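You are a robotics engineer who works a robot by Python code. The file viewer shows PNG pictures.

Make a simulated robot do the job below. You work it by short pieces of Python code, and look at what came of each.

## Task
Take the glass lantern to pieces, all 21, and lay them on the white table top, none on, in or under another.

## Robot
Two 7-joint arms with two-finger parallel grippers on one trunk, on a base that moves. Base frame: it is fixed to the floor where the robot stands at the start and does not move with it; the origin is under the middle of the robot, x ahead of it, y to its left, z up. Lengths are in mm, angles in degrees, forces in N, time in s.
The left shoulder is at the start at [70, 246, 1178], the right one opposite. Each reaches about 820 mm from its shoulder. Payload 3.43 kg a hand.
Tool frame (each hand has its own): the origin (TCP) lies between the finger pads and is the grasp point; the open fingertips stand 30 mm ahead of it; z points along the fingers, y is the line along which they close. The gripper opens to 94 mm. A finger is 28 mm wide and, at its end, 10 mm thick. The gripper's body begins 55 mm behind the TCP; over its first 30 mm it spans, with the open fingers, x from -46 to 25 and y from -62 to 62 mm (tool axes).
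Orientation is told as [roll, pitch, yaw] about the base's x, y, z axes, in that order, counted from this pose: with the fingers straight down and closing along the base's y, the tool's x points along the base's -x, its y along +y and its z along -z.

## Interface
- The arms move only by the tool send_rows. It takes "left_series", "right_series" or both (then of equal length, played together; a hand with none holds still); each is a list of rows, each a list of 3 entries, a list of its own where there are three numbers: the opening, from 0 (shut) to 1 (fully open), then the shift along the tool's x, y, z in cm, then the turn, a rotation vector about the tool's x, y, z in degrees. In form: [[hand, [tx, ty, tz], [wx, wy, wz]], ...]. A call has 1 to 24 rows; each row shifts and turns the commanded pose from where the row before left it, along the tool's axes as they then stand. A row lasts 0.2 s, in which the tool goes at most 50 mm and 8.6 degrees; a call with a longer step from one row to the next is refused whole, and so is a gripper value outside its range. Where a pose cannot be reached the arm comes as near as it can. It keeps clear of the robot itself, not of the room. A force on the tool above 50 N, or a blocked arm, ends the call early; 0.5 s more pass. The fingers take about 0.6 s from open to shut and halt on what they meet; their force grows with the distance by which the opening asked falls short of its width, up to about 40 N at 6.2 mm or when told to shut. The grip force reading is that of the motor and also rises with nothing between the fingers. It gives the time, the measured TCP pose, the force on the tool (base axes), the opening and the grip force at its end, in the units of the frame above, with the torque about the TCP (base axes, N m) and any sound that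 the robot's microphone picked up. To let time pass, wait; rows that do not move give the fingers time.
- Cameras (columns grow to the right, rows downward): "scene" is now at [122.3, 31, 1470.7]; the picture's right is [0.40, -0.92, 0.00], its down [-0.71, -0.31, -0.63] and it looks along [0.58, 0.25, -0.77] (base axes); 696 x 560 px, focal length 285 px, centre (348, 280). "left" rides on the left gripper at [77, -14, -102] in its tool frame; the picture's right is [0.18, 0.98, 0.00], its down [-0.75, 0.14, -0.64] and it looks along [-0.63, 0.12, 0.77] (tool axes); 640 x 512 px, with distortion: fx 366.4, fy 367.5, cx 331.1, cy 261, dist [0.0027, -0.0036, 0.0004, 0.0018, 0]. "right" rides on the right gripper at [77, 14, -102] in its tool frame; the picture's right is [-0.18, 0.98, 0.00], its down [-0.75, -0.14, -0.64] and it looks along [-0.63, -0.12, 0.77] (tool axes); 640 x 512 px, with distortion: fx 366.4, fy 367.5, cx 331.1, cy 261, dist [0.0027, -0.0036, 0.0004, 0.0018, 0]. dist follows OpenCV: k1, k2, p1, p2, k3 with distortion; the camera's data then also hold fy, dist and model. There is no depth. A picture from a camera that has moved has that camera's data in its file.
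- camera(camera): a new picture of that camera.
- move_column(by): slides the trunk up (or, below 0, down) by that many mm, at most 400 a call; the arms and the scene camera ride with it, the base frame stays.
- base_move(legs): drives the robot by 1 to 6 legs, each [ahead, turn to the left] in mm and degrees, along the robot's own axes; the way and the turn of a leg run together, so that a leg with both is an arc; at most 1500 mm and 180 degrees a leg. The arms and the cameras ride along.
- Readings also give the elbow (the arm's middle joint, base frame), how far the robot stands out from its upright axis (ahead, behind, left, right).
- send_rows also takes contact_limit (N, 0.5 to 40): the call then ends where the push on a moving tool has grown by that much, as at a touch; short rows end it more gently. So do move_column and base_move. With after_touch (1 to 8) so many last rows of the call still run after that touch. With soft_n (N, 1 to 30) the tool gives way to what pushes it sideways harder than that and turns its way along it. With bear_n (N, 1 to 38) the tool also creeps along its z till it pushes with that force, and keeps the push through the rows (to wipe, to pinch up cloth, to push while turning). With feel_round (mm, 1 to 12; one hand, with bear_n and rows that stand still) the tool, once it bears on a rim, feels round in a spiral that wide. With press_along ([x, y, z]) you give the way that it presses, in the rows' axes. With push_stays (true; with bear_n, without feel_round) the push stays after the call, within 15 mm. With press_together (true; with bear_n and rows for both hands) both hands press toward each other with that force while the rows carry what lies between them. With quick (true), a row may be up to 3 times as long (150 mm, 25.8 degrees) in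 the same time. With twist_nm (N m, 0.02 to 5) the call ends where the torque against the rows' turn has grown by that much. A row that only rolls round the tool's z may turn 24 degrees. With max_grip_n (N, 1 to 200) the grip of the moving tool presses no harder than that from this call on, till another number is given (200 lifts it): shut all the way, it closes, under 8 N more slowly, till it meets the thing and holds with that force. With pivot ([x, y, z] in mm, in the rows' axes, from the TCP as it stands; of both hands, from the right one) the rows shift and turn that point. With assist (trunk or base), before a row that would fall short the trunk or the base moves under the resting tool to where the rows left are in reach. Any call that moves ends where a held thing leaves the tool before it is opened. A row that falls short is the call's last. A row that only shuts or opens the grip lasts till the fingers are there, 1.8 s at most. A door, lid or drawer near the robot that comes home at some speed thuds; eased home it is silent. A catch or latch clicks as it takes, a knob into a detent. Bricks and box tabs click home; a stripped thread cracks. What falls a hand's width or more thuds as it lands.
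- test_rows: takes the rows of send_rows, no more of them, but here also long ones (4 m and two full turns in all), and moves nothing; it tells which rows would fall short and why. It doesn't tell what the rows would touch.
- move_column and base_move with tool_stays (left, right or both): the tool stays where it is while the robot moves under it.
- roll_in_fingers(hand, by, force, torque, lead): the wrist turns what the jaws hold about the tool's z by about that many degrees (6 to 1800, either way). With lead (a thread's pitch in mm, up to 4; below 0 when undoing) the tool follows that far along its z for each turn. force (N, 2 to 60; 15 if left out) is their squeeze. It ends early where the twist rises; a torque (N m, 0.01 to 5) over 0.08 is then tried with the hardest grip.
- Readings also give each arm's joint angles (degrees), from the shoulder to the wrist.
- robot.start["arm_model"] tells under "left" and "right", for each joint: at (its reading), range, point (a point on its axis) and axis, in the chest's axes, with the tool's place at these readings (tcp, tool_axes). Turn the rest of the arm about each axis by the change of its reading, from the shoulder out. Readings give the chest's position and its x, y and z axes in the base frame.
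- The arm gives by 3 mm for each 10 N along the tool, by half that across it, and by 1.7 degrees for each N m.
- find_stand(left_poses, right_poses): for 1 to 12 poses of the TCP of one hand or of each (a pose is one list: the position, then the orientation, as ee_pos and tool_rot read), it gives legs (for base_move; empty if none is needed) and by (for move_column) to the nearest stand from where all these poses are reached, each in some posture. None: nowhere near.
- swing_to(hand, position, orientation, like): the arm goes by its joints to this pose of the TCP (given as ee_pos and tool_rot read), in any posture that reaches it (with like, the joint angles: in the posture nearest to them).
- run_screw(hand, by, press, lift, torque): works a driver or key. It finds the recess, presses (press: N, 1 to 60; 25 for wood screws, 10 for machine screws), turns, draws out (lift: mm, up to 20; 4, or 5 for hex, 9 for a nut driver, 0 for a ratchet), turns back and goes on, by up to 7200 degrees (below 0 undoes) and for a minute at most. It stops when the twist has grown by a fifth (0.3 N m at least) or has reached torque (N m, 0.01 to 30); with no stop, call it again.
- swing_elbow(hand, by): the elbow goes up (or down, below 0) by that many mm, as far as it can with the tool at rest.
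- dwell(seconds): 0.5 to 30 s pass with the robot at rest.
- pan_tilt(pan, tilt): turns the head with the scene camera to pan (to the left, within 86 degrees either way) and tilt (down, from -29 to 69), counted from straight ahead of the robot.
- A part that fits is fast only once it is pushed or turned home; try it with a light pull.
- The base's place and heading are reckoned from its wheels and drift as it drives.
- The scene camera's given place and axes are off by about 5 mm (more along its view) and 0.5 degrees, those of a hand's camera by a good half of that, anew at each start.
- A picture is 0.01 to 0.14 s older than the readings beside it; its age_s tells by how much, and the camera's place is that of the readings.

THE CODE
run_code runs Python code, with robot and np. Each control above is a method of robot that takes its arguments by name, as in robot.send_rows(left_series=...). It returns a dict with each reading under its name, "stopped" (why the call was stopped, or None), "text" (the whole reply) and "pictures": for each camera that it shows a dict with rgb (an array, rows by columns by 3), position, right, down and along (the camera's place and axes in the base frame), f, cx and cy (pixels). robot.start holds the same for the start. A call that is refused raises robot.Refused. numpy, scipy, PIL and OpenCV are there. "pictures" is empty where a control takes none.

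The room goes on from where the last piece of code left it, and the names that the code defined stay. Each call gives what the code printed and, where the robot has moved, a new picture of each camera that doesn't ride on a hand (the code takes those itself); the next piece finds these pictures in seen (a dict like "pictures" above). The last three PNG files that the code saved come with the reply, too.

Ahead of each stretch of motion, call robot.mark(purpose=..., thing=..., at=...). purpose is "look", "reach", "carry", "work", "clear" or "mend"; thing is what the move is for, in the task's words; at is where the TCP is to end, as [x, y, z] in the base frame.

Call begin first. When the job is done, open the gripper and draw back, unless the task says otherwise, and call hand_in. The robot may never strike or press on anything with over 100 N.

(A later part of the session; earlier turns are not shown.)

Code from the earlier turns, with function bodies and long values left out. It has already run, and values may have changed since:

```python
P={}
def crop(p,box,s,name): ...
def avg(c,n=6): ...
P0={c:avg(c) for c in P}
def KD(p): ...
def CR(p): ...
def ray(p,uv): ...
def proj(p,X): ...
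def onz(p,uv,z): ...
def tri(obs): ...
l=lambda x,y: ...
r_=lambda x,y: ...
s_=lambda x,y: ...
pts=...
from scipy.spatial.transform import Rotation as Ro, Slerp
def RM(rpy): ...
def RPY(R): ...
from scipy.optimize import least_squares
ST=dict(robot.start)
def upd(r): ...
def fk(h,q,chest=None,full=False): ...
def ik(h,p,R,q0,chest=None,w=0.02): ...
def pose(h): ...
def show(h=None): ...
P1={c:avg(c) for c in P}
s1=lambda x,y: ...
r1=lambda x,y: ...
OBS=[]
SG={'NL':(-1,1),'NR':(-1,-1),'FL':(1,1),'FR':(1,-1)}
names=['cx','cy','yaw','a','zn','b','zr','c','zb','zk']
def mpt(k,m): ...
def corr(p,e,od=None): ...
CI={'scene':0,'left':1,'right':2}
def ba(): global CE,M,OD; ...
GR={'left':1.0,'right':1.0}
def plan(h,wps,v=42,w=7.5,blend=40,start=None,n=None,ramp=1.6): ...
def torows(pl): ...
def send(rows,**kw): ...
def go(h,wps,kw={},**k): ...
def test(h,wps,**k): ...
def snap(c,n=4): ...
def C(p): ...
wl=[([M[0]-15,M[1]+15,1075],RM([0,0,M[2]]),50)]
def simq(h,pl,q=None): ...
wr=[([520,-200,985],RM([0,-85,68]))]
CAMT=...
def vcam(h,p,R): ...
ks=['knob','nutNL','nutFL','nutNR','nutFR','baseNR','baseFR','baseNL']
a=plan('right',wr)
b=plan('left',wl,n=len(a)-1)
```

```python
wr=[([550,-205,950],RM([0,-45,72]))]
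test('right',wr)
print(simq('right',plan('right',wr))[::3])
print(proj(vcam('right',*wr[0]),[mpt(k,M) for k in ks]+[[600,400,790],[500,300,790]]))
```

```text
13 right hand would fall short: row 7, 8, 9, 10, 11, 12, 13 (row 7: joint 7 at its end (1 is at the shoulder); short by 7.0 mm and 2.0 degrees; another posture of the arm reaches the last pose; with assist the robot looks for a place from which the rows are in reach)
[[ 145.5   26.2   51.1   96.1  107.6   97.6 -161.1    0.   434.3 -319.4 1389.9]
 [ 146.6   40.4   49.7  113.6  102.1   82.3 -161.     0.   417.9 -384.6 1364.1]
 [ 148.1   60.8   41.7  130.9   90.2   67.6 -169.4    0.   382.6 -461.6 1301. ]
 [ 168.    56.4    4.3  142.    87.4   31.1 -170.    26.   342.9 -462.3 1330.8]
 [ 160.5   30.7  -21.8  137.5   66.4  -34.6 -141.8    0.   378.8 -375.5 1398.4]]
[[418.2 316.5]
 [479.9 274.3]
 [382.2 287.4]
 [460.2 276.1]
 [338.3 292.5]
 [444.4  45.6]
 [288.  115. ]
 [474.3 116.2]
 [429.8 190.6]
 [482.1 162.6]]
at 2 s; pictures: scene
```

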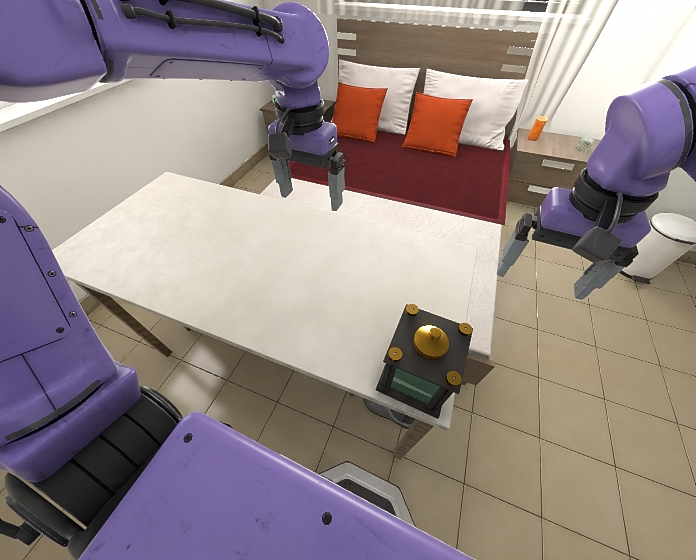

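```python
def Rz(a): return Ro.from_euler('z',a,degrees=True).as_matrix()
def Rx(a): return Ro.from_euler('x',a,degrees=True).as_matrix()
def Ry(a): return Ro.from_euler('y',a,degrees=True).as_matrix()
for pos,R in [([530,-200,965],RM([0,85,-102])),([520,-200,965],RM([0,85,-95])@Rz(-45)),([520,-200,965],RM([70,0,-8])@Rz(20))]:
    wr=[(pos,R)]; print(RPY(R)); test('right',wr)
    print(simq('right',plan('right',wr))[-1])
    print(proj(vcam('right',*wr[0]),[mpt(k,M) for k in ks]+[[600,400,790],[500,300,790]]).T)
```

```text
[   0.   85. -102.]
19 every row is in reach
[ 121.5  116.4   28.7  124.8  140.4   60.5 -124.4    0.   198.  -503.6 1095.7]
[[315.5 251.5 362.  272.6 414.8 308.4 443.7 279.8 313.6 267.2]
 [ -1.9  49.8  16.6  84.2  40.2 275.1 226.6 198.7 100.5 137.4]]
[ 82.9  44.8 -10. ]
15 every row is in reach
[ 126.4  115.9   25.7  122.5  134.4   69.5 -169.9    0.   206.6 -503.  1088.7]
[[407.  324.  411.5 335.4 441.3 213.1 341.7 228.6 306.3 250. ]
 [ 41.8  17.2  83.5  67.7 141.  231.7 278.2 144.   91.9  82.1]]
[ 68.8  18.7 -15.1]
12 every row is in reach
[ 131.   126.3   31.6  130.5  105.8   71.5 -170.     0.   177.4 -482.3 1055.1]
[[481.4 415.3 460.8 403.1 459.5 200.4 306.4 250.6 352.7 299.9]
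 [ 25.3 -57.1  63.2  20.9 143.4 120.8 219.6  23.5  -2.2 -44.7]]
at 2 s; pictures: scene
```

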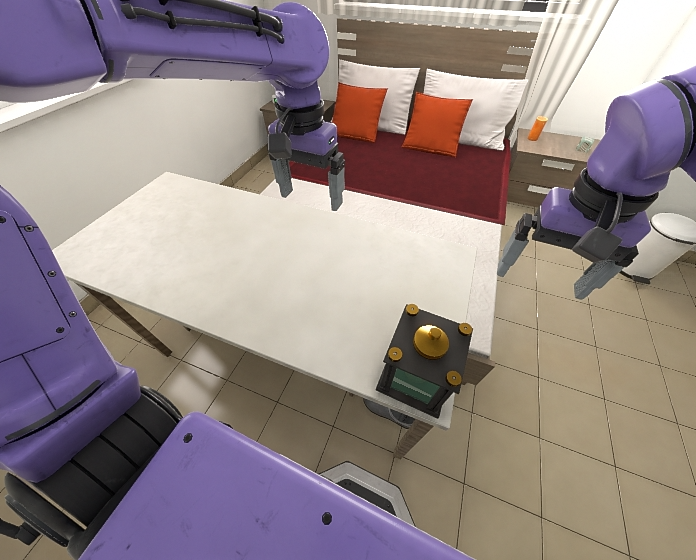

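```python
wr=[([535,-200,968],RM([0,92,-100]))]; wl=[([M[0],M[1],1065],RM([0,0,M[2]]),50)]
a=plan('right',wr);b=plan('left',wl,n=len(a)-1)
print(robot.test_rows(left_series=torows(b),right_series=torows(a))['text'])
robot.mark(purpose="reach",thing="lantern cap",at=[579,41,1065])
send({'left':torows(b),'right':torows(a)});show()
P2={c:snap(c) for c in P}
crop(P2['left'],(100,0,600,350),2,'a.png');crop(P2['right'],(170,0,520,350),3,'b.png')
```

```text
every row is in reach
>> ["left joints allow a turn about the tool's z of: [320.0, -40.0]", "right joints allow a turn about the tool's z of: [320.0, -50.0]"]
left t 6.3 p [578.0, 40.1, 1066.4] rot [0.0, -0.2, 4.4] F [0.4, -0.9, -1.5] T [-0.02, -0.01, -0.01] w 51.2 g 0.0 q [156.  -9.  38. 101.   7. -64.  59.] stop None
right t 6.3 p [532.2, -199.6, 968.1] rot [-178.9, 87.8, 81.0] F [0.3, -0.5, 0.3] T [0.04, 0.01, -0.02] w 94.2 g 0.1 q [ 125.  112.   22.  121.  151.   65. -136.] stop None
at 6 s; pictures: scene, a.png, b.png
```

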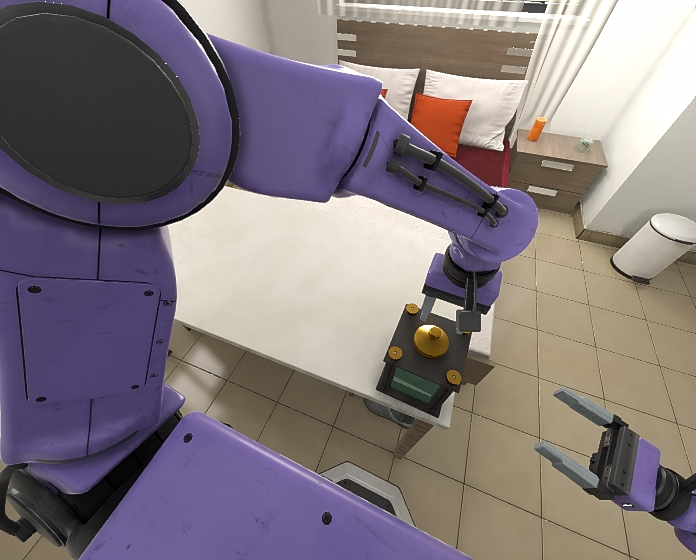

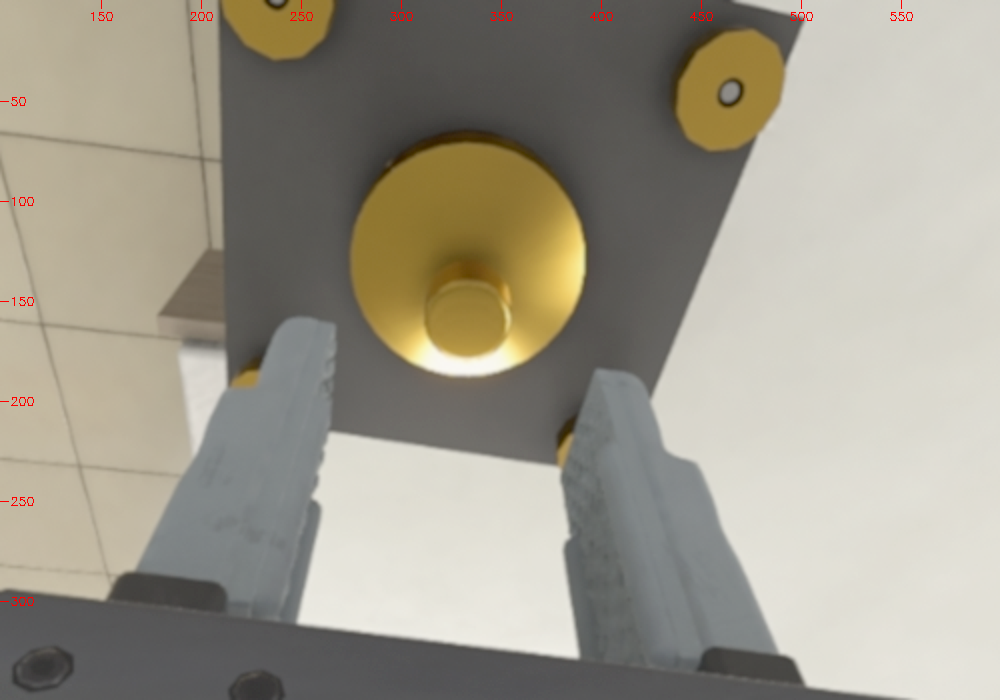

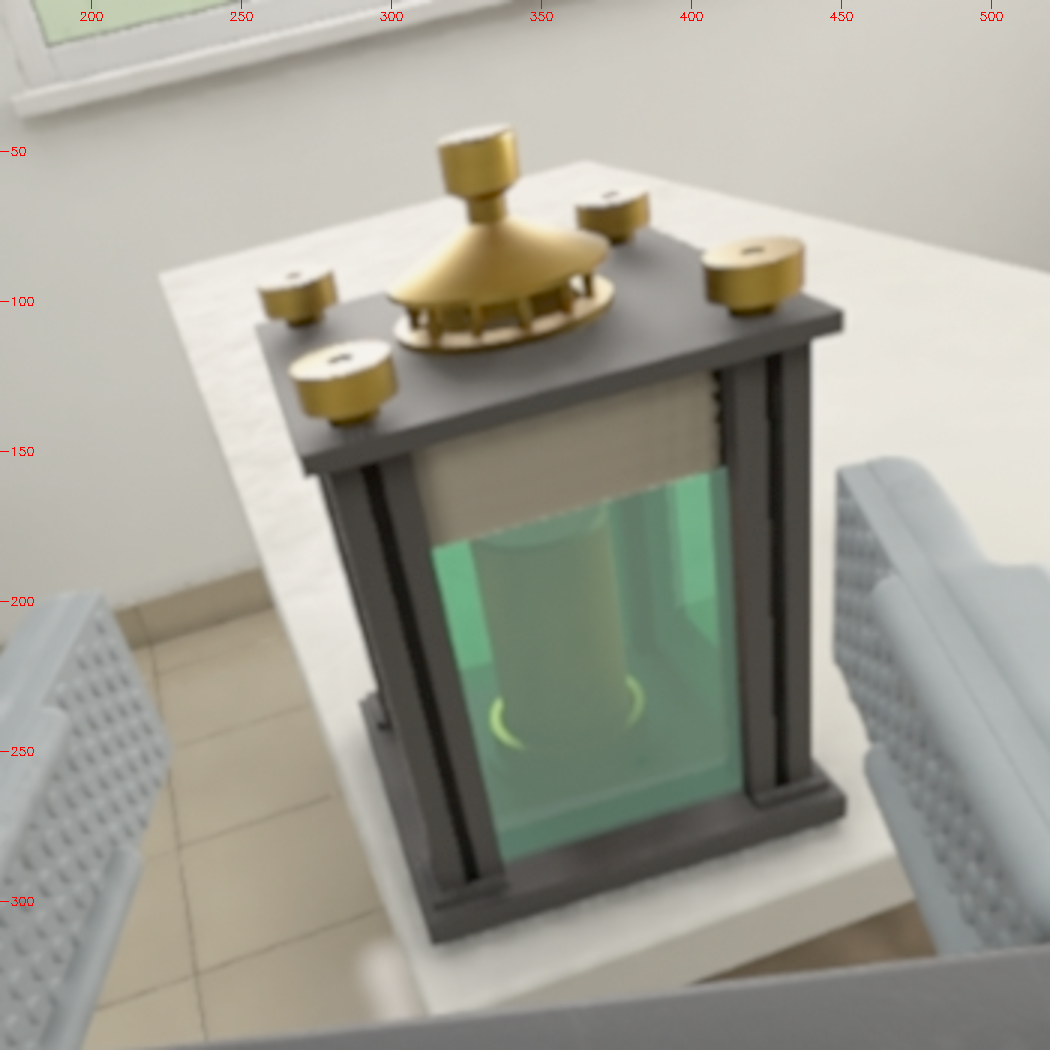

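```python
crop(P2['right'],(245,30,460,190),5,'a.png');crop(P2['right'],(280,150,460,330),6,'b.png');crop(P2['left'],(220,0,510,240),4,'c.png')
```

```text
at 6 s; pictures: a.png, b.png, c.png
```

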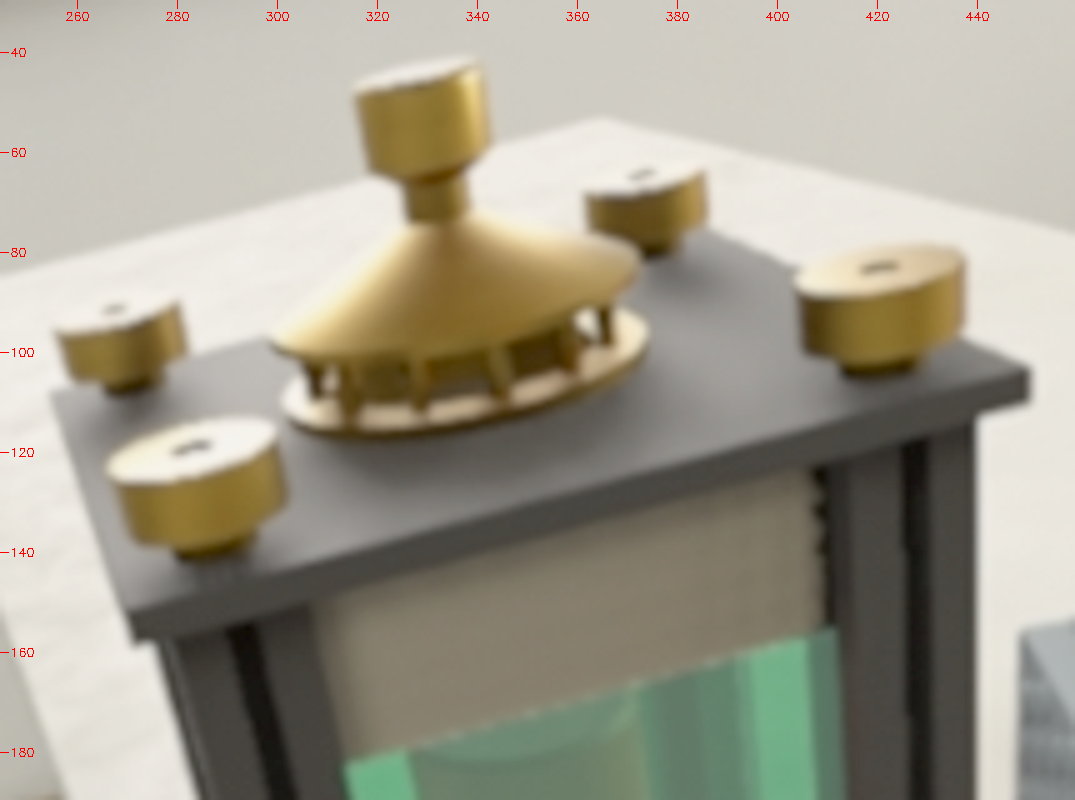

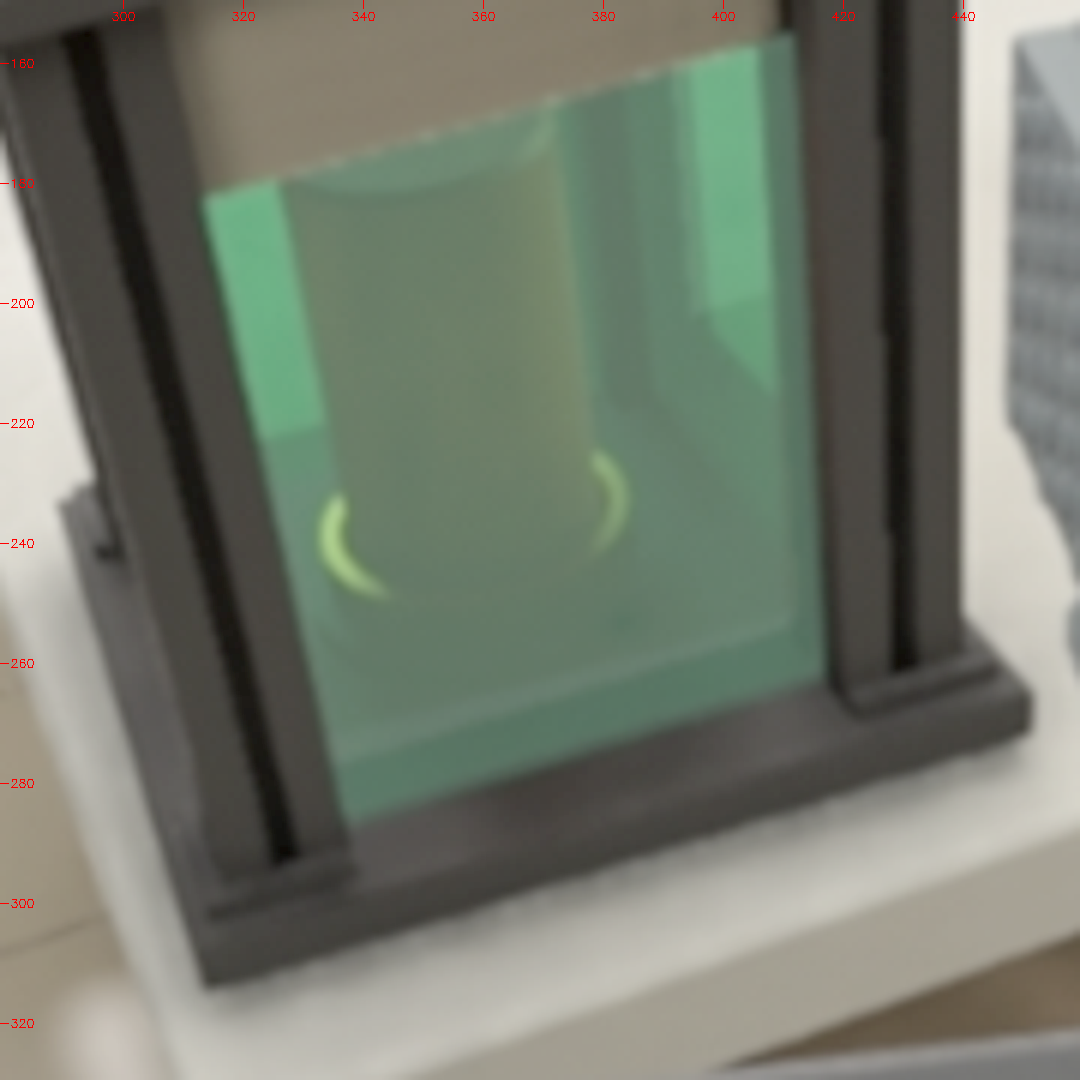

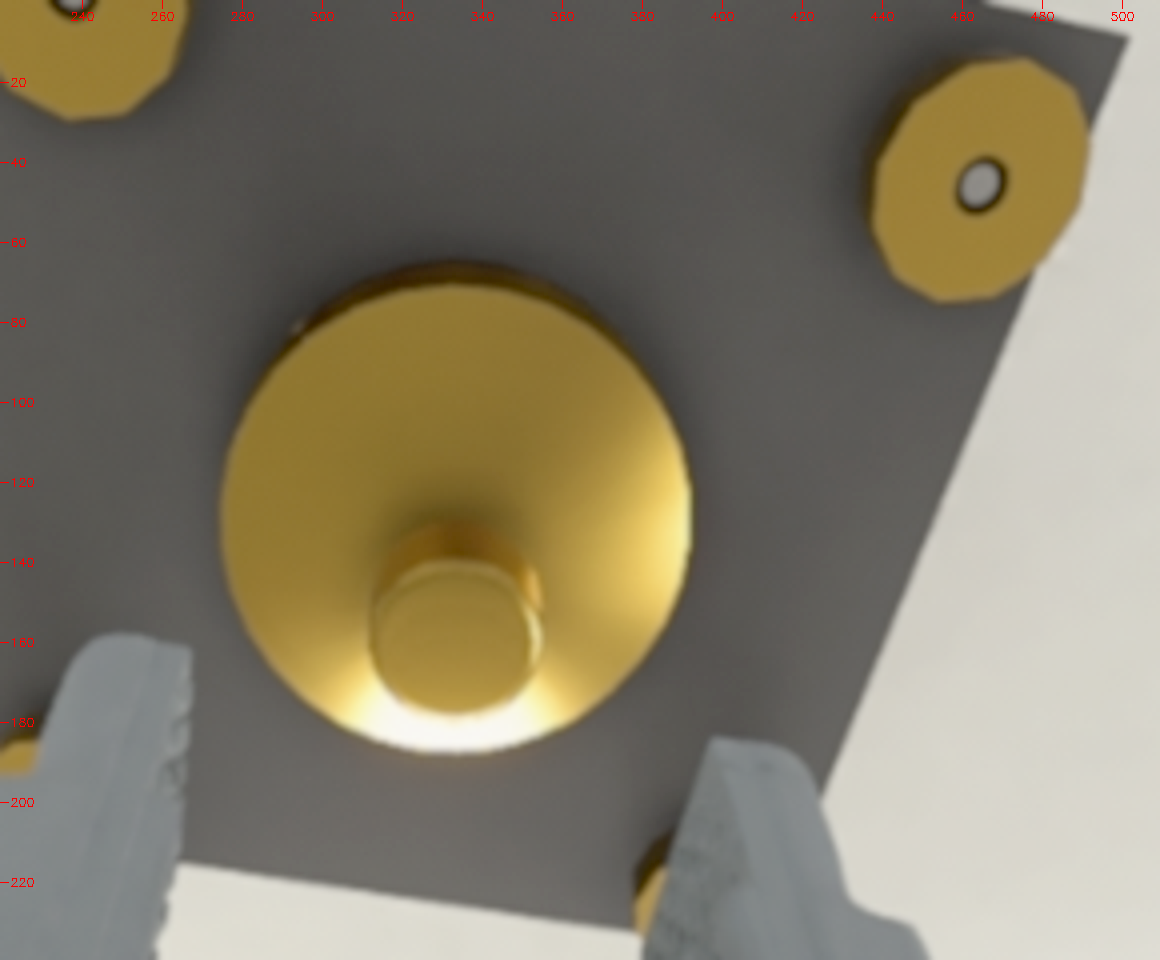

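```python
ra=lambda x,y:(P2['right'],(245+x/5-.5,30+y/5-.5)); rb=lambda x,y:(P2['right'],(280+x/6-.5,150+y/6-.5)); l2=lambda x,y:(P2['left'],(220+x/4-.5,y/4-.5))
OBS=[o for o in OBS if not(o[0]=='baseFR')]
for k,(p,uv) in [('nutNL',ra(116,311)),('nutFL',ra(643,176)),('nutNR',ra(193,448)),('nutFR',ra(880,268)),('knob',ra(418,74)),('roofNL',ra(50,396)),('roofNR',ra(127,614)),('roofFR',ra(1030,368)),('baseNR',rb(205,992)),('baseFR',rb(1033,730)),('nutNL',l2(982,184)),('knob',l2(455,640)),('roofNL',l2(1130,37))]: OBS.append((k,p,uv))
ba()
def toL(X): return Rz(-M[2])@(np.array(X)-[M[0],M[1],0])
def frL(x): return Rz(M[2])@np.array(x,float)+[M[0],M[1],0]
def onpl(pu,ax,val):
    o,d=ray(C(pu[0]),pu[1]);o=toL(o);d=Rz(-M[2])@d;return o+d*(val-o[ax])/d[ax]
print('knob',[onpl(ra(*u),1,0) for u in [(355,92),(484,62),(368,168),(492,143),(407,215),(470,205),(272,345),(642,262),(283,405),(650,333)]])
print('nutFR',[onpl(ra(*u),1,-55) for u in [(795,285),(965,255),(802,340),(963,322),(840,368),(918,360)]])
print('roof',[onpl(ra(*u),1,-M[5]) for u in [(1030,368),(1030,400),(127,614),(135,642)]])
print('pane',[onpl(rb(*u),1,-56.5) for u in [(203,200),(795,33),(350,825),(825,672)]])
print('post',[onpl(rb(*u),1,-65) for u in [(962,5),(962,640),(880,5),(910,5),(893,670),(918,665),(845,680),(275,862),(298,857)]])
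print('base',[onpl(rb(*u),1,-M[7]) for u in [(1033,692),(1033,730),(860,715),(1000,675)]])
print('candle',[onpl(rb(*u),1,0) for u in [(278,180),(555,120),(320,540),(628,495)]])
for pp,uvs in ((P2['left'],[l2(192,648)[1],l2(712,737)[1]]),(P1['left'],[(210.5,152.5),(448.5,194)])):
    tp,tR=pp.get('tool',(np.array([633.9,337.5,1181.1]),RM([.1,0,6])))
    for uv in uvs:
        o,d=ray(C(pp),uv);o=tR.T@(o-tp);d=tR.T@d;print('tip',o+d*(30-o[2])/d[2])
```

```text
{'cx': (576.4, 1.1), 'cy': (42.4, 1.1), 'yaw': (4.6, 0.1), 'a': (55.2, 0.2), 'zn': (965.7, 1.2), 'b': (72.0, 0.3), 'zr': (950.3, 1.3), 'c': (74.7, 0.4), 'zb': (783.8, 1.8), 'zk': (999.1, 1.3)}
{'scene': [-4.36, -1.37, -2.83, -0.4, -0.29, 0.28], 'left': [2.93, 1.98, -4.24, 0.11, -0.02, 0.02], 'right': [0.77, -0.17, 0.03, 0.21, 0.21, -0.29]} [-0.5 -0.6  0.1] rms 0.6092115416061734 2.3553794506310624
knob [array([-10.8,   0. , 999.3]), array([ 11.6,   0. , 999. ]), array([-10.9,   0. , 988. ]), array([ 11.,   0., 987.]), array([ -5.6,   0. , 979.5]), array([  5.6,   0. , 978.6]), array([-33.3,   0. , 964.8]), array([ 35.2,   0. , 962.6]), array([-33.7,   0. , 954.6]), array([ 35.4,   0. , 950.5])]
nutFR [array([ 41.3, -55. , 966.4]), array([ 69.6, -55. , 964.3]), array([ 42. , -55. , 958.2]), array([ 69.2, -55. , 954.5]), array([ 48.1, -55. , 952.5]), array([ 61.4, -55. , 950.5])]
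roof [array([ 71.6, -72. , 950.3]), array([ 71.7, -72. , 945.5]), array([-71.9, -72. , 950.1]), array([-71.9, -72. , 945.8])]
pane [array([-43.8, -56.5, 910.5]), array([ 44.9, -56.5, 910.6]), array([-43.1, -56.5, 792. ]), array([ 44.7, -56.5, 793.3])]
post [array([ 66.4, -65. , 911.7]), array([ 66.2, -65. , 798.4]), array([ 54., -65., 915.]), array([ 58.5, -65. , 913.8]), array([ 53.4, -65. , 796.6]), array([ 58.1, -65. , 796. ]), array([ 44.6, -65. , 797.6]), array([-57.8, -65. , 796.5]), array([-53.8, -65. , 796. ])]
base [array([ 74.3, -74.7, 791. ]), array([ 74.4, -74.7, 782.4]), array([ 42.8, -74.7, 797.7]), array([ 68.1, -74.7, 796.9])]
candle [array([-24.3,   0. , 884.5]), array([ 24.8,   0. , 881.3]), array([-30.1,   0. , 812.3]), array([ 30.3,   0. , 802. ])]
tip [ 13.  -26.6  30. ]
tip [13.1 26.6 30. ]
tip [ 12.6 -49.2  30. ]
tip [12.5 48.9 30. ]
at 6 s; pictures: none, as the robot has not moved
```

```python
P1['left']['tool']=(np.array([633.9,337.5,1181.1]),RM([.1,0,6]))
TIPS=[(P2['left'],l2(192,648)[1],-51.2/2),(P2['left'],l2(712,737)[1],51.2/2),(P1['left'],(210.5,152.5),-93.9/2),(P1['left'],(448.5,194),93.9/2)]
def ba():
    global M,CE,OD,PE
    ids=[];[ids.append(id(p)) for k,p,uv in OBS if id(p) not in ids]
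    def f(x):
        m=x[:10];e=x[10:28].reshape(3,6);od=x[28:31];tf=x[31:34];pe=x[34:].reshape(-1,6);res=[];cache={}
        for k,p,uv in OBS:
            if id(p) not in cache: cache[id(p)]=corr(p,e[CI[p['cam']]]+pe[ids.index(id(p))],od)
            res+=list((proj(cache[id(p)],mpt(k,m))[0]-uv)/(0.5 if k[:3]=='nut' else 1))
        for p,uv,y in TIPS: res+=list((proj(corr(p,e[1]),p['tool'][0]+p['tool'][1]@[tf[0],y+np.sign(y)*tf[2],tf[1]])[0]-uv)/1.)
        return np.r_[res,e[0]/[4,4,6,.4,.4,.4],e[1]/[2,2,3,.25,.25,.25],e[2]/[2,2,3,.25,.25,.25],od/[4,3,.4],(tf-[12,30,0])/[4,2,.7],(pe/[.5,.5,.5,.08,.08,.08]).ravel()]
    s=least_squares(f,np.r_[M,np.zeros(21),12,30,0,np.zeros(6*len(ids))])
    sd=np.sqrt(np.diag(np.linalg.inv(s.jac.T@s.jac)))
    M=s.x[:10];CE={c:s.x[10+6*i:16+6*i] for c,i in CI.items()};OD=s.x[28:31];PE=dict(zip(ids,s.x[34:].reshape(-1,6)))
    print({n:(round(a,1),round(b,1)) for n,a,b in zip(names,M.tolist(),sd.tolist())});print({c:np.round(v,2).tolist() for c,v in CE.items()},OD,s.x[31:34],'rms',np.sqrt(np.mean(s.fun**2)),np.abs(s.fun).max())
ba()
for p in (P2['left'],P1['left'],P2['right']):
    tp,tR=p['tool'];print(tR.T@(p['position']-tp),np.round(tR.T@CR(p),3).tolist())
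print(ST['text'])
```

```text
{'cx': (577.7, 0.9), 'cy': (42.8, 0.7), 'yaw': (4.6, 0.2), 'a': (55.1, 0.2), 'zn': (964.0, 1.0), 'b': (71.8, 0.3), 'zr': (948.6, 1.0), 'c': (74.5, 0.4), 'zb': (782.7, 1.5), 'zk': (997.4, 1.1)}
{'scene': [-3.0, -0.83, -1.28, -0.35, -0.41, 0.15], 'left': [3.03, 1.28, -1.32, 0.02, 0.03, -0.07], 'right': [2.19, 0.01, 2.35, 0.23, 0.13, -0.3]} [-1.  -0.4  0. ] [13.4 28.2  0.3] rms 0.4799292682305886 2.232598630303073
[  77.3  -16.  -101.3] [[0.185, -0.753, -0.631], [0.983, 0.142, 0.118], [0.001, -0.642, 0.766]]
[  77.5  -16.1 -102.2] [[0.184, -0.754, -0.631], [0.983, 0.143, 0.117], [0.002, -0.641, 0.767]]
[  77.    13.3 -101.1] [[-0.185, -0.754, -0.631], [0.983, -0.141, -0.118], [0.0, -0.642, 0.767]]
clock: 6.3
left_ee_pos: [578.0, 40.1, 1066.4]
left_tool_rot: [0.0, -0.2, 4.4]
left_wrist_force: [0.4, -0.9, -1.5]
left_torque: [-0.02, -0.01, -0.01]
left_width: 51.2
left_grip_force: 0.0
left_joint angles: [155.7, -8.7, 37.6, 101.3, 7.2, -63.7, 59.3]
left_elbow: [345.1, 214.0, 1425.0]
right_ee_pos: [532.2, -199.6, 968.1]
right_tool_rot: [-178.9, 87.8, 81.0]
right_wrist_force: [0.3, -0.5, 0.3]
right_torque: [0.04, 0.01, -0.02]
right_width: 94.2
right_grip_force: 0.1
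right_joint angles: [125.3, 111.8, 21.9, 120.6, 150.7, 65.4, -136.2]
right_elbow: [216.8, -509.6, 1099.5]
left joints allow a turn about the tool's z of: [320.0, -40.0]
right joints allow a turn about the tool's z of: [320.0, -50.0]
trunk travel left (down, up): [-758.0, 82.0]
robot x, y, heading: [156.4, 8.6, 5.9]
stands out: [481.0, 272.0, 309.0, 593.0]
chest position: [156.4, 6.2, 1177.2]
chest axes: [[0.9945, 0.1045, 0.0001], [-0.1045, 0.9945, 0.0001], [-0.0001, -0.0001, 1.0]]
head pan, tilt: [23.3, 50.8]
at 6 s; pictures: none, as the robot has not moved
```

```python
ZT=782.5
print([onz(C(P1['scene']),uv,ZT) for uv in [(449,424),(300,369),(175,320),(70,279),(165,173),(476,246)]])
print([onz(C(P0['left']),uv,ZT) for uv in [(400,0),(639,3),(639,341),(560,338)]],[onz(C(P0['right']),uv,ZT) for uv in [(377,57),(540,1),(432,322)]],onz(C(P1['right']),(388,305),ZT))
YAW=M[2]
robot.mark(purpose="reach",thing="lantern cap",at=[M[0],M[1],1011])
go('left',[([M[0],M[1],1011],RM([0,0,YAW]),40)],v=25);show('left')
def grip(h,mm,f=None,n=1):
    kw={} if f is None else {'max_grip_n':f}
    return send({h:[[mm/94,[0,0,0],[0,0,0]]]*n},**kw)
def look(lb=(100,0,600,350),rb=(170,0,520,350),ls=2,rs=3):
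    global PL,PR
    PL=snap('left');PR=snap('right');crop(PL,lb,ls,'a.png');crop(PR,rb,rs,'b.png')
look(rb=(220,0,470,170),rs=4)
```

```text
[array([510.3, -63.4, 782.5]), array([451.7, 295.3, 782.5]), array([395.9, 683.2, 782.5]), array([ 336.3, 1094.8,  782.5]), array([ 893.6, 1347.5,  782.5]), array([1097.7,   21.7,  782.5])]
[array([453. , 348.4, 782.5]), array([406. , 613.1, 782.5]), array([ 939.6, 1042.4,  782.5]), array([962.2, 868.3, 782.5])] [array([498. , -65.9, 782.5]), array([475.9, 113.4, 782.5]), array([987.3,  -5.1, 782.5])] [1085.4   18.5  782.5]
>> ["left joints allow a turn about the tool's z of: [320.0, -30.0]"]
left t 7.6 p [575.3, 41.9, 1013.0] rot [-0.3, 0.3, 4.5] F [-0.5, -0.5, -1.0] T [-0.03, 0.0, 0.05] w 40.8 g 0.1 q [150. -11.  36. 104.   2. -55.  58.] stop None
at 8 s; pictures: scene, a.png, b.png
```

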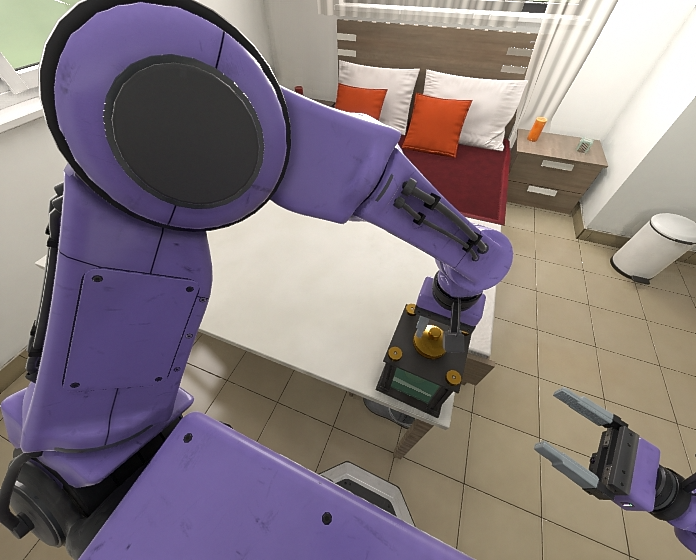

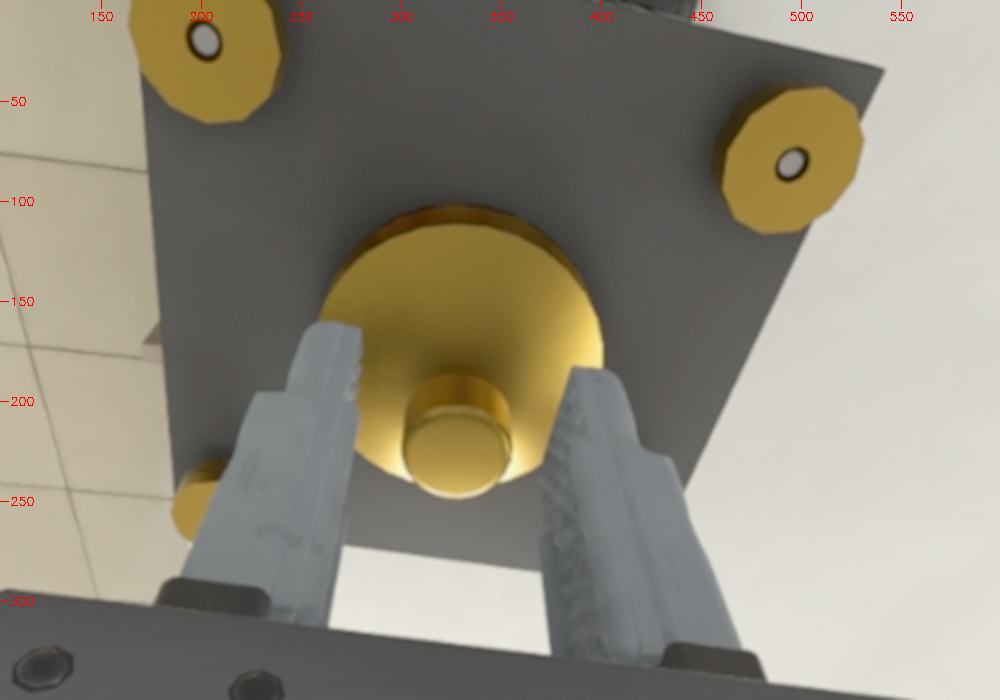

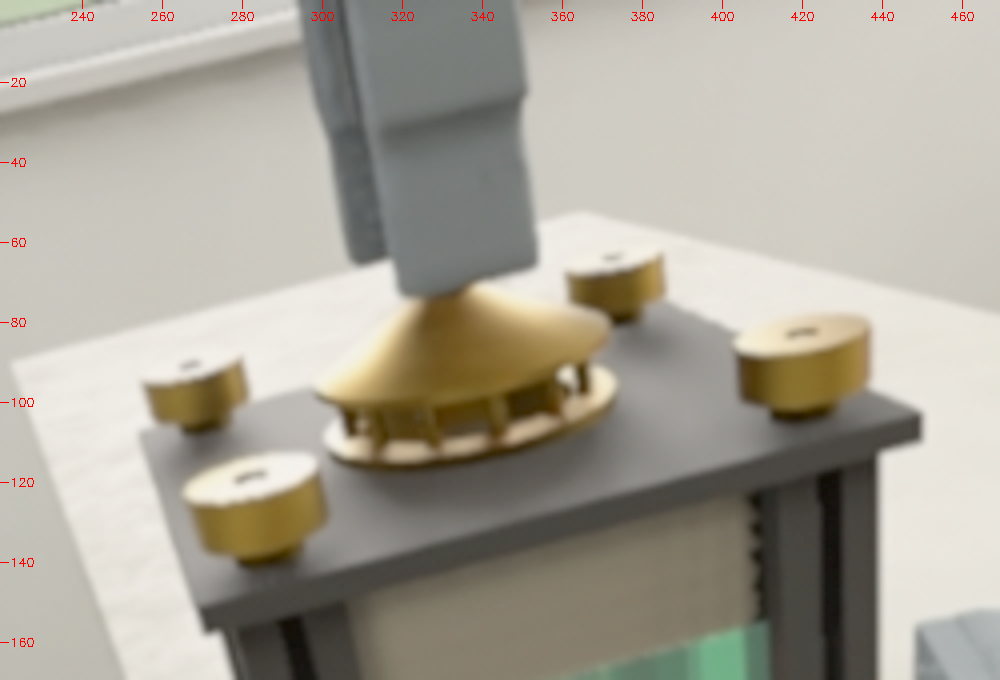

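```python
tp,tR=PL['tool'];print(tR.T@(PL['position']-tp))
rr=lambda x,y:(PR,(220+x/4-.5,y/4-.5))
print(toL(tp+tR@[0,0,30]),[onpl(rr(*u),1,-31) for u in [(399,297),(539,265),(375,138),(528,98)]])
def blob(p,uv,rad=9):
    a=p['rgb'].astype(float);x0,y0=int(uv[0]),int(uv[1]);yy,xx=np.mgrid[y0-rad:y0+rad+1,x0-rad:x0+rad+1]
    s=a[yy,xx];d=s[...,0]-s[...,2];m=np.clip((np.percentile(d,85)*.9-d)/(np.percentile(d,85)*.6),0,1)*((xx-uv[0])**2+(yy-uv[1])**2<rad*rad);return (float((xx*m).sum()/m.sum()),float((yy*m).sum()/m.sum()))
P3=PL
l3=lambda x,y:(100+x/2-.5,y/2-.5)
for k,uv in [('nutNR',blob(P3,l3(205,40),14)),('nutNL',blob(P3,l3(792,164),14)),('roofNL',l3(885,69)),('knob',l3(457,452))]:
    print(k,uv,proj(C(P3),mpt(k,M)));OBS.append((k,P3,uv))
ba()
```

```text
[  76.6  -15.6 -102.3]
[ -2.6  -0.8 983. ] [array([-17.6, -31. , 983.5]), array([ 11. , -31. , 982.9]), array([ -16.8,  -31. , 1010.2]), array([  12.9,  -31. , 1010.6])]
nutNR (201.68988044162234, 19.814324123333904) [[201.9  14.5]]
nutNL (495.7499504024487, 81.82219277859653) [[495.2  77.5]]
roofNL (542.0, 34.0) [[541.3  30.6]]
knob (328.0, 225.5) [[327.1 221.9]]
{'cx': (578.0, 0.8), 'cy': (43.0, 0.5), 'yaw': (4.6, 0.1), 'a': (55.1, 0.2), 'zn': (964.0, 0.9), 'b': (71.8, 0.3), 'zr': (948.6, 0.9), 'c': (74.5, 0.4), 'zb': (782.8, 1.4), 'zk': (997.0, 1.0)}
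{'scene': [-2.87, -0.89, -0.77, -0.36, -0.43, 0.12], 'left': [3.2, 0.17, -0.9, -0.08, -0.0, -0.06], 'right': [2.51, -0.11, 2.63, 0.23, 0.14, -0.32]} [-0.5 -1.   0.1] [13.9 28.8  0.3] rms 0.4958276607574796 2.2271453519662145
at 8 s; pictures: none, as the robot has not moved
```

```python
go('left',[([M[0],M[1],1010.5],RM([0,0,YAW]),28)],v=25);show('left')
grip('left',0,25);show('left')
F0=np.array(ST['left_wrist_force']);pg=pose('left')[0]
robot.mark(purpose="carry",thing="lantern cap",at=[M[0],M[1],1030])
go('left',[(pg+[0,0,18],None)],kw=dict(contact_limit=5),v=6);show('left')
look()
```

```text
>> ["left joints allow a turn about the tool's z of: [320.0, -20.0]"]
left t 8.4 p [578.2, 43.1, 1010.1] rot [0.0, -0.1, 4.5] F [0.7, 0.5, 0.1] T [-0.03, 0.02, -0.01] w 28.1 g 0.1 q [150. -11.  36. 103.   2. -54.  58.] stop None
>> ["left joints allow a turn about the tool's z of: [320.0, -20.0]"]
left t 9.2 p [578.3, 42.9, 1010.1] rot [-0.1, -0.2, 4.6] F [-0.9, 0.9, 0.5] T [-0.03, -0.03, 0.02] w 20.8 g 23.2 q [150. -11.  36. 103.   2. -54.  58.] stop None
>> ["left joints allow a turn about the tool's z of: [320.0, -30.0]"]
left t 10.6 p [579.1, 43.5, 1027.2] rot [0.0, -0.2, 4.6] F [0.2, 0.6, -1.3] T [0.01, -0.01, 0.01] w 20.8 g 23.2 q [152. -10.  36. 103.   3. -57.  59.] stop None
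at 11 s; pictures: scene, a.png, b.png
```

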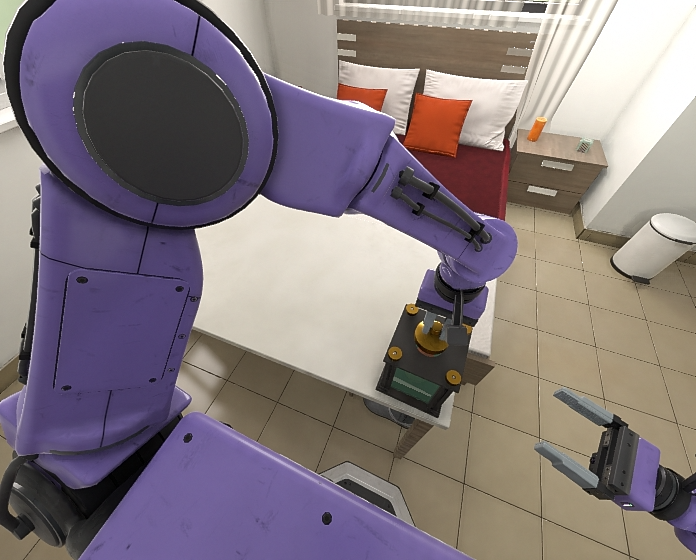

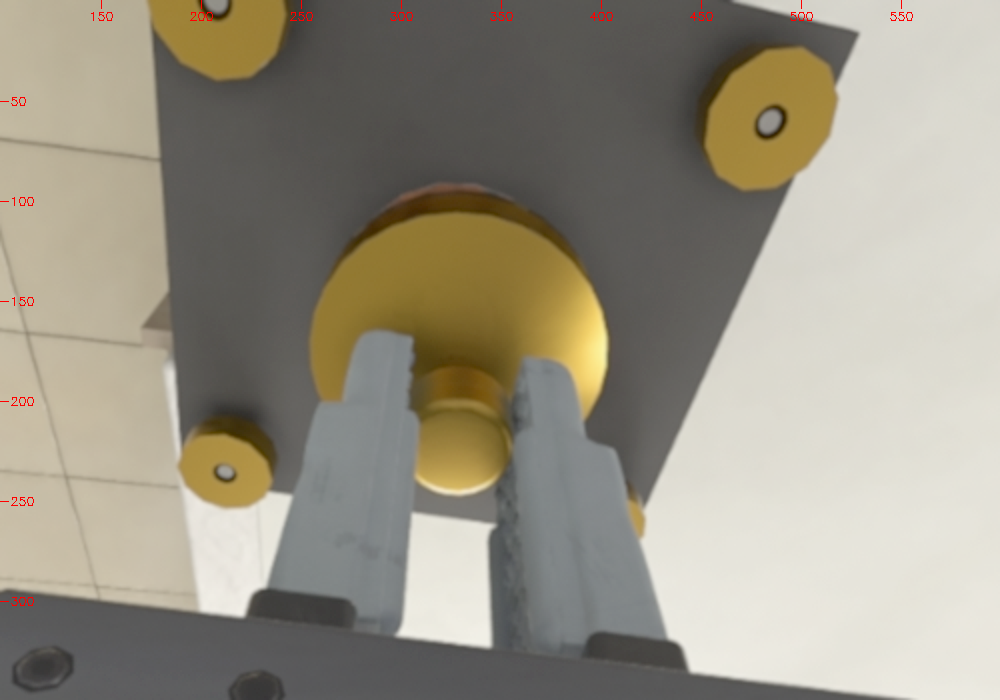

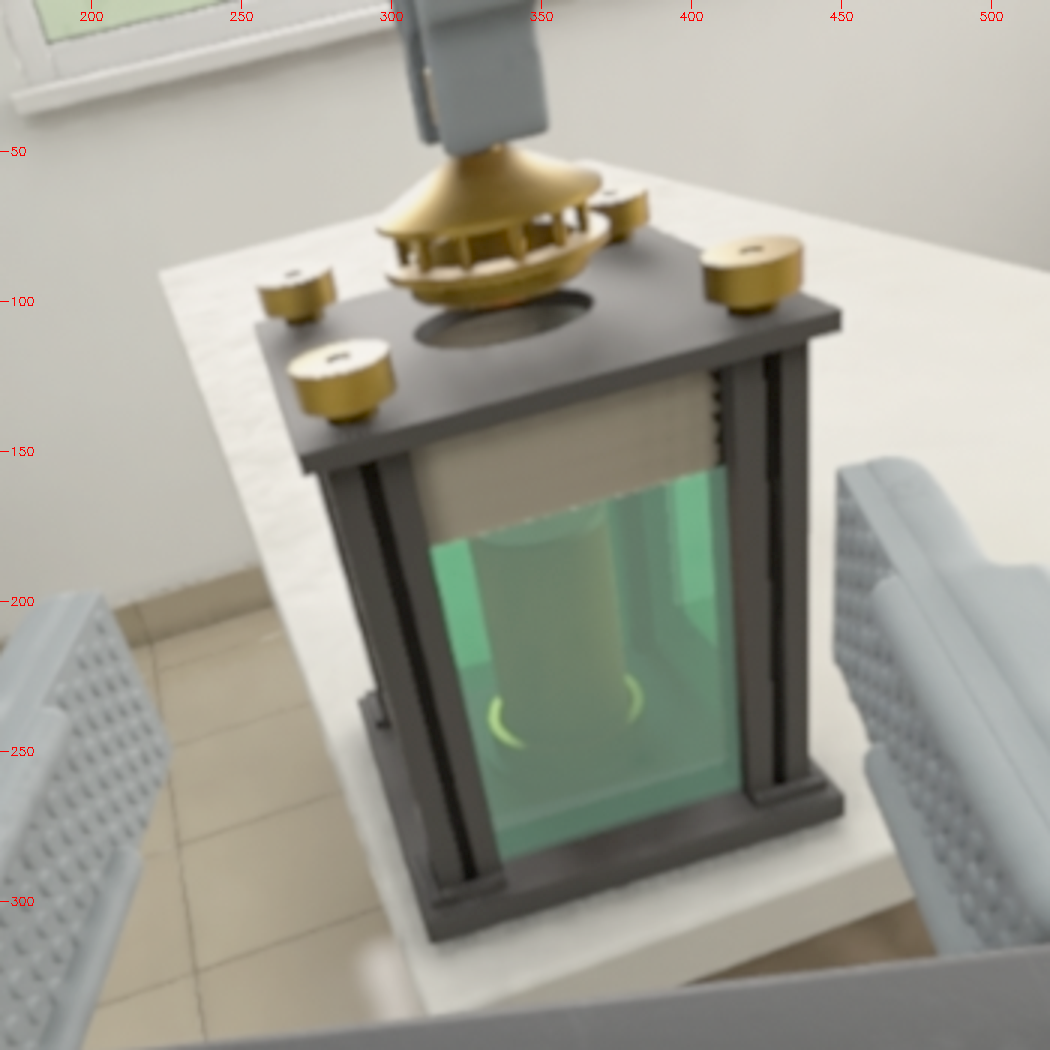

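```python
P4=PL
for k,uv in [('nutFR',blob(P4,l3(226,471),9)),('nutNL',blob(P4,l3(770,122),14)),('roofNL',l3(859,33))]:
    print(k,uv,proj(C(P4),mpt(k,M)));OBS.append((k,P4,uv))
r3=lambda x,y:(PR,(170+x/3-.5,y/3-.5))
print('hole',[onpl(r3(*u),2,948.6) for u in [(414,336),(594,302),(505,343)]],'skirt',[onpl(r3(*u),1,0) for u in [(412,293),(590,260)]])
TY=7.7
def T(u,v,z=0): return Rz(TY)@np.array([u,v,0.])+[498,-67,ZT+z]
import builtins
def send(rows,**kw):
    n=len(next(iter(rows.values())))
    for i in range(0,n,24):
        r=upd(robot.send_rows(**{h+'_series':x[i:i+24] for h,x in rows.items()},**kw))
        for h,x in rows.items(): GR[h]=x[i:i+24][-1][0]
        ex=[ln for ln in r['text'].split('\n') if not ln.startswith(('left_','right_','clock','trunk','robot x','stands','chest','head','left joints','right joints'))]
        if ex: print('>>',ex)
        if r['stopped']: print('STOPPED',r['stopped']);break
    return r
d=T(95,790,76);p=pose('left')[0]
w=[(p+[0,0,32],None),([560,200,1050],None),(d+[0,0,60],None),(d,None)]
test('left',w)
robot.mark(purpose="carry",thing="lantern cap",at=(d-[0,0,8]).tolist())
go('left',w,v=46);show('left')
go('left',[(d-[0,0,14],None)],v=3,kw=dict(contact_limit=2.5));show('left')
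look()
```

```text
nutFR (212.0046897546897, 236.1280663780664) [[210.6 235. ]]
nutNL (484.9752899230626, 60.67085006567837) [[483.8  58.4]]
roofNL (529.0, 16.0) [[528.1  13.8]]
hole [array([-27.3,   7.1, 948.6]), array([ 26. ,  -7. , 948.6]), array([ -6.5, -24. , 948.6])] skirt [array([-26.3,   0. , 962.2]), array([ 28.3,   0. , 958.7])]
21 every row is in reach
left t 15.7 p [482.7, 728.1, 861.7] rot [0.0, -0.2, 4.6] F [0.1, -0.1, -1.7] T [-0.01, 0.02, 0.0] w 20.5 g 22.7 q [133.  64.  -8.  64. -22. -61. -19.] stop None
>> ["stopped in row 8 (left hand): the force on the tool changed by as much as was asked; the commanded pose now lies on the row's line, as far along as the tool got"]
STOPPED stopped in row 8 (left hand): the force on the tool changed by as much as was asked; the commanded pose now lies on the row's line, as far along as the tool got
left t 17.7 p [486.2, 730.4, 847.8] rot [-0.1, -0.2, 4.6] F [0.9, 0.7, -0.8] T [0.0, 0.01, 0.0] w 20.5 g 22.4 q [127.  64.  -4.  62. -21. -60. -21.] stop stopped in row 8 (left hand): the force on the tool changed by as much as was asked; the commanded pose now lies on the row's line, as far along as the tool got
at 18 s; pictures: scene, a.png, b.png
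```

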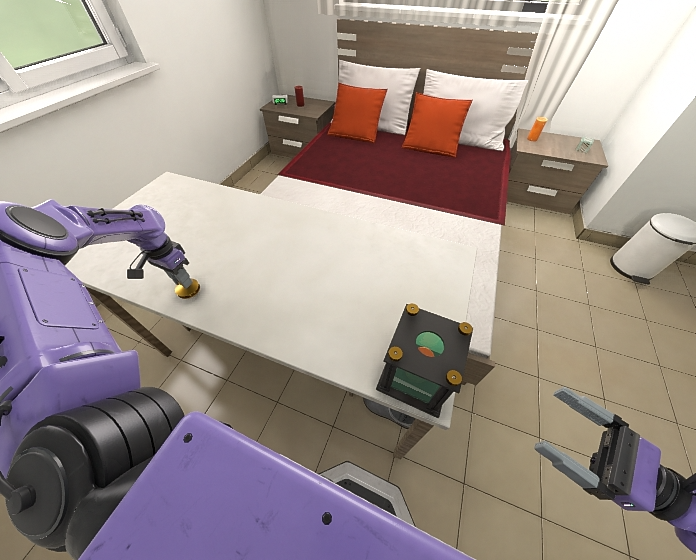

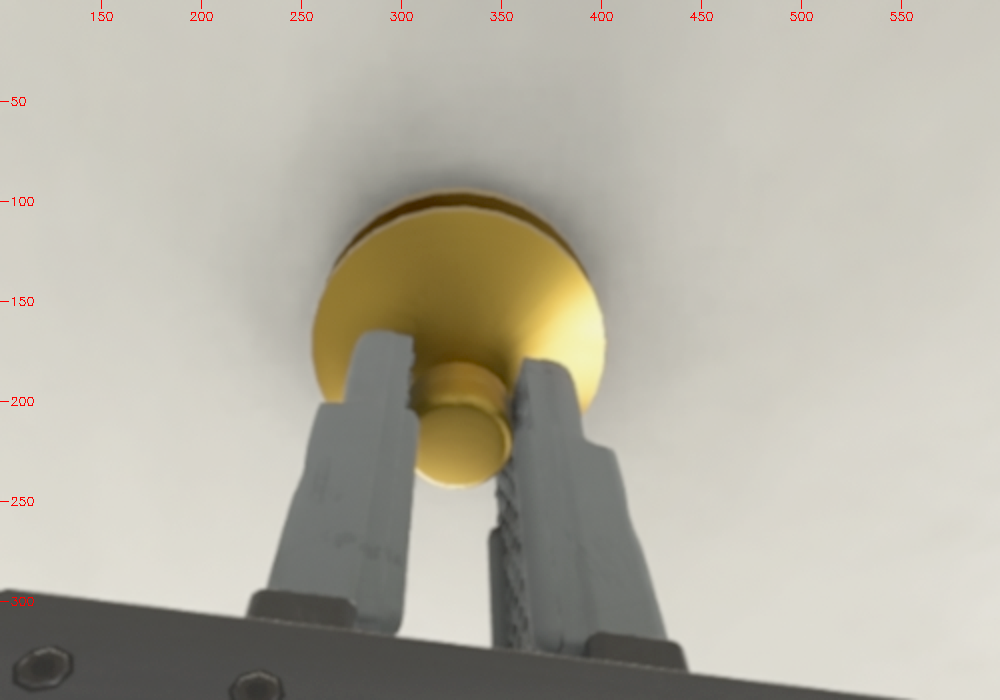

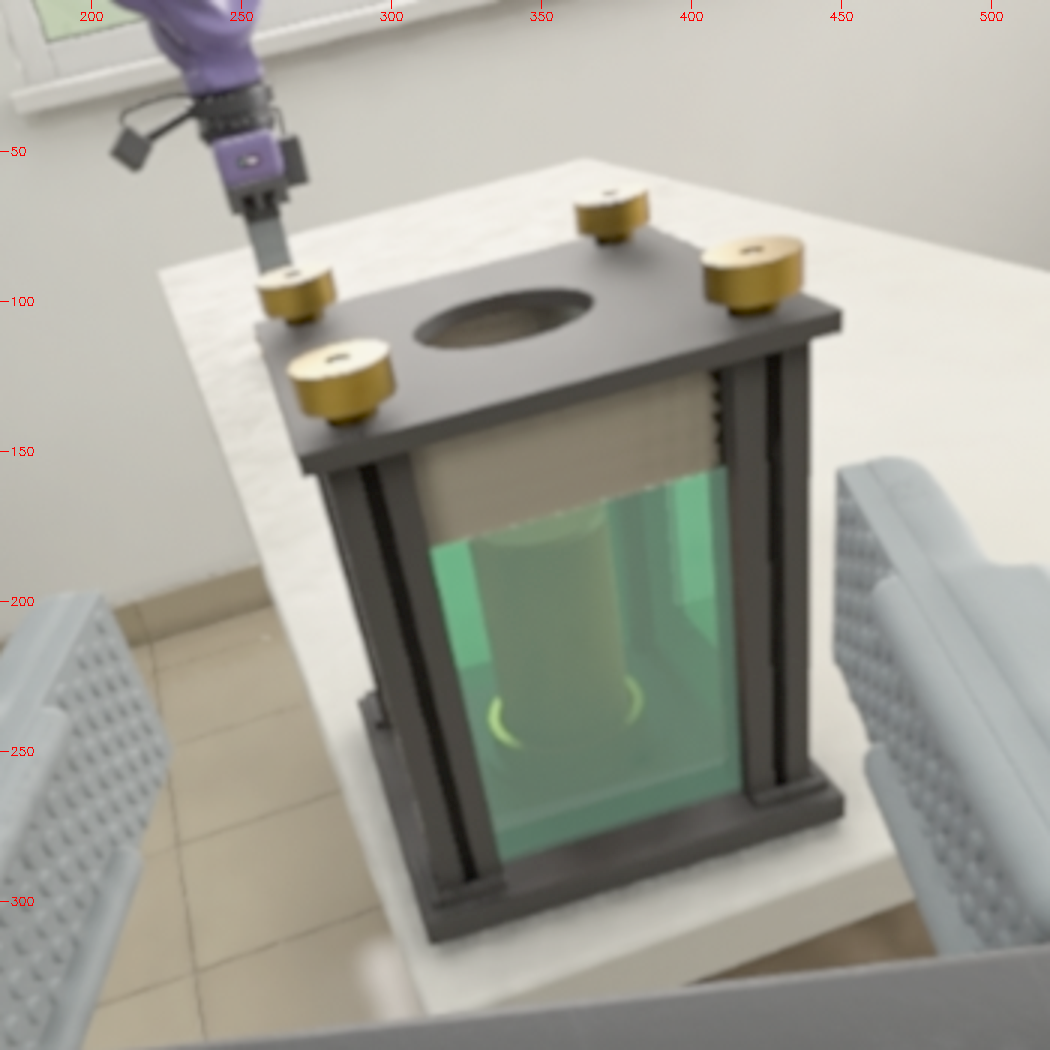

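```python
ba()
robot.mark(purpose="clear",thing="lantern cap",at=(pose('left')[0]+[0,0,60]).tolist())
grip('left',46)
n=mpt('nutNL',M);p=pose('left')[0];Rn=RM([0,0,-70])
w=[(p+[0,0,70],None),([n[0],n[1]+110,1035],Rn),([n[0],n[1],1008],Rn)]
test('left',w,v=46)
robot.mark(purpose="reach",thing="lantern nut",at=[n[0],n[1],982])
go('left',w,v=46);show('left')
look(lb=(0,0,640,350))
```

```text
{'cx': (578.1, 0.8), 'cy': (43.2, 0.5), 'yaw': (4.6, 0.1), 'a': (55.1, 0.2), 'zn': (963.9, 0.9), 'b': (71.7, 0.3), 'zr': (948.4, 0.9), 'c': (74.5, 0.4), 'zb': (782.6, 1.4), 'zk': (996.9, 1.0)}
{'scene': [-2.94, -0.97, -0.5, -0.36, -0.43, 0.13], 'left': [3.19, -0.04, -0.84, -0.12, 0.0, -0.06], 'right': [2.67, -0.14, 2.87, 0.23, 0.14, -0.31]} [-0.5 -0.9  0.1] [14.  28.9  0.2] rms 0.4917454762072617 2.244793528686273
18 every row is in reach
left t 22.6 p [521.4, 94.4, 1007.0] rot [-0.1, 0.2, -70.0] F [-0.4, 0.2, -0.1] T [-0.01, -0.02, 0.01] w 46.1 g 0.1 q [155.   1.  37. 121. -11. -49. -11.] stop None
at 23 s; pictures: scene, a.png, b.png
```

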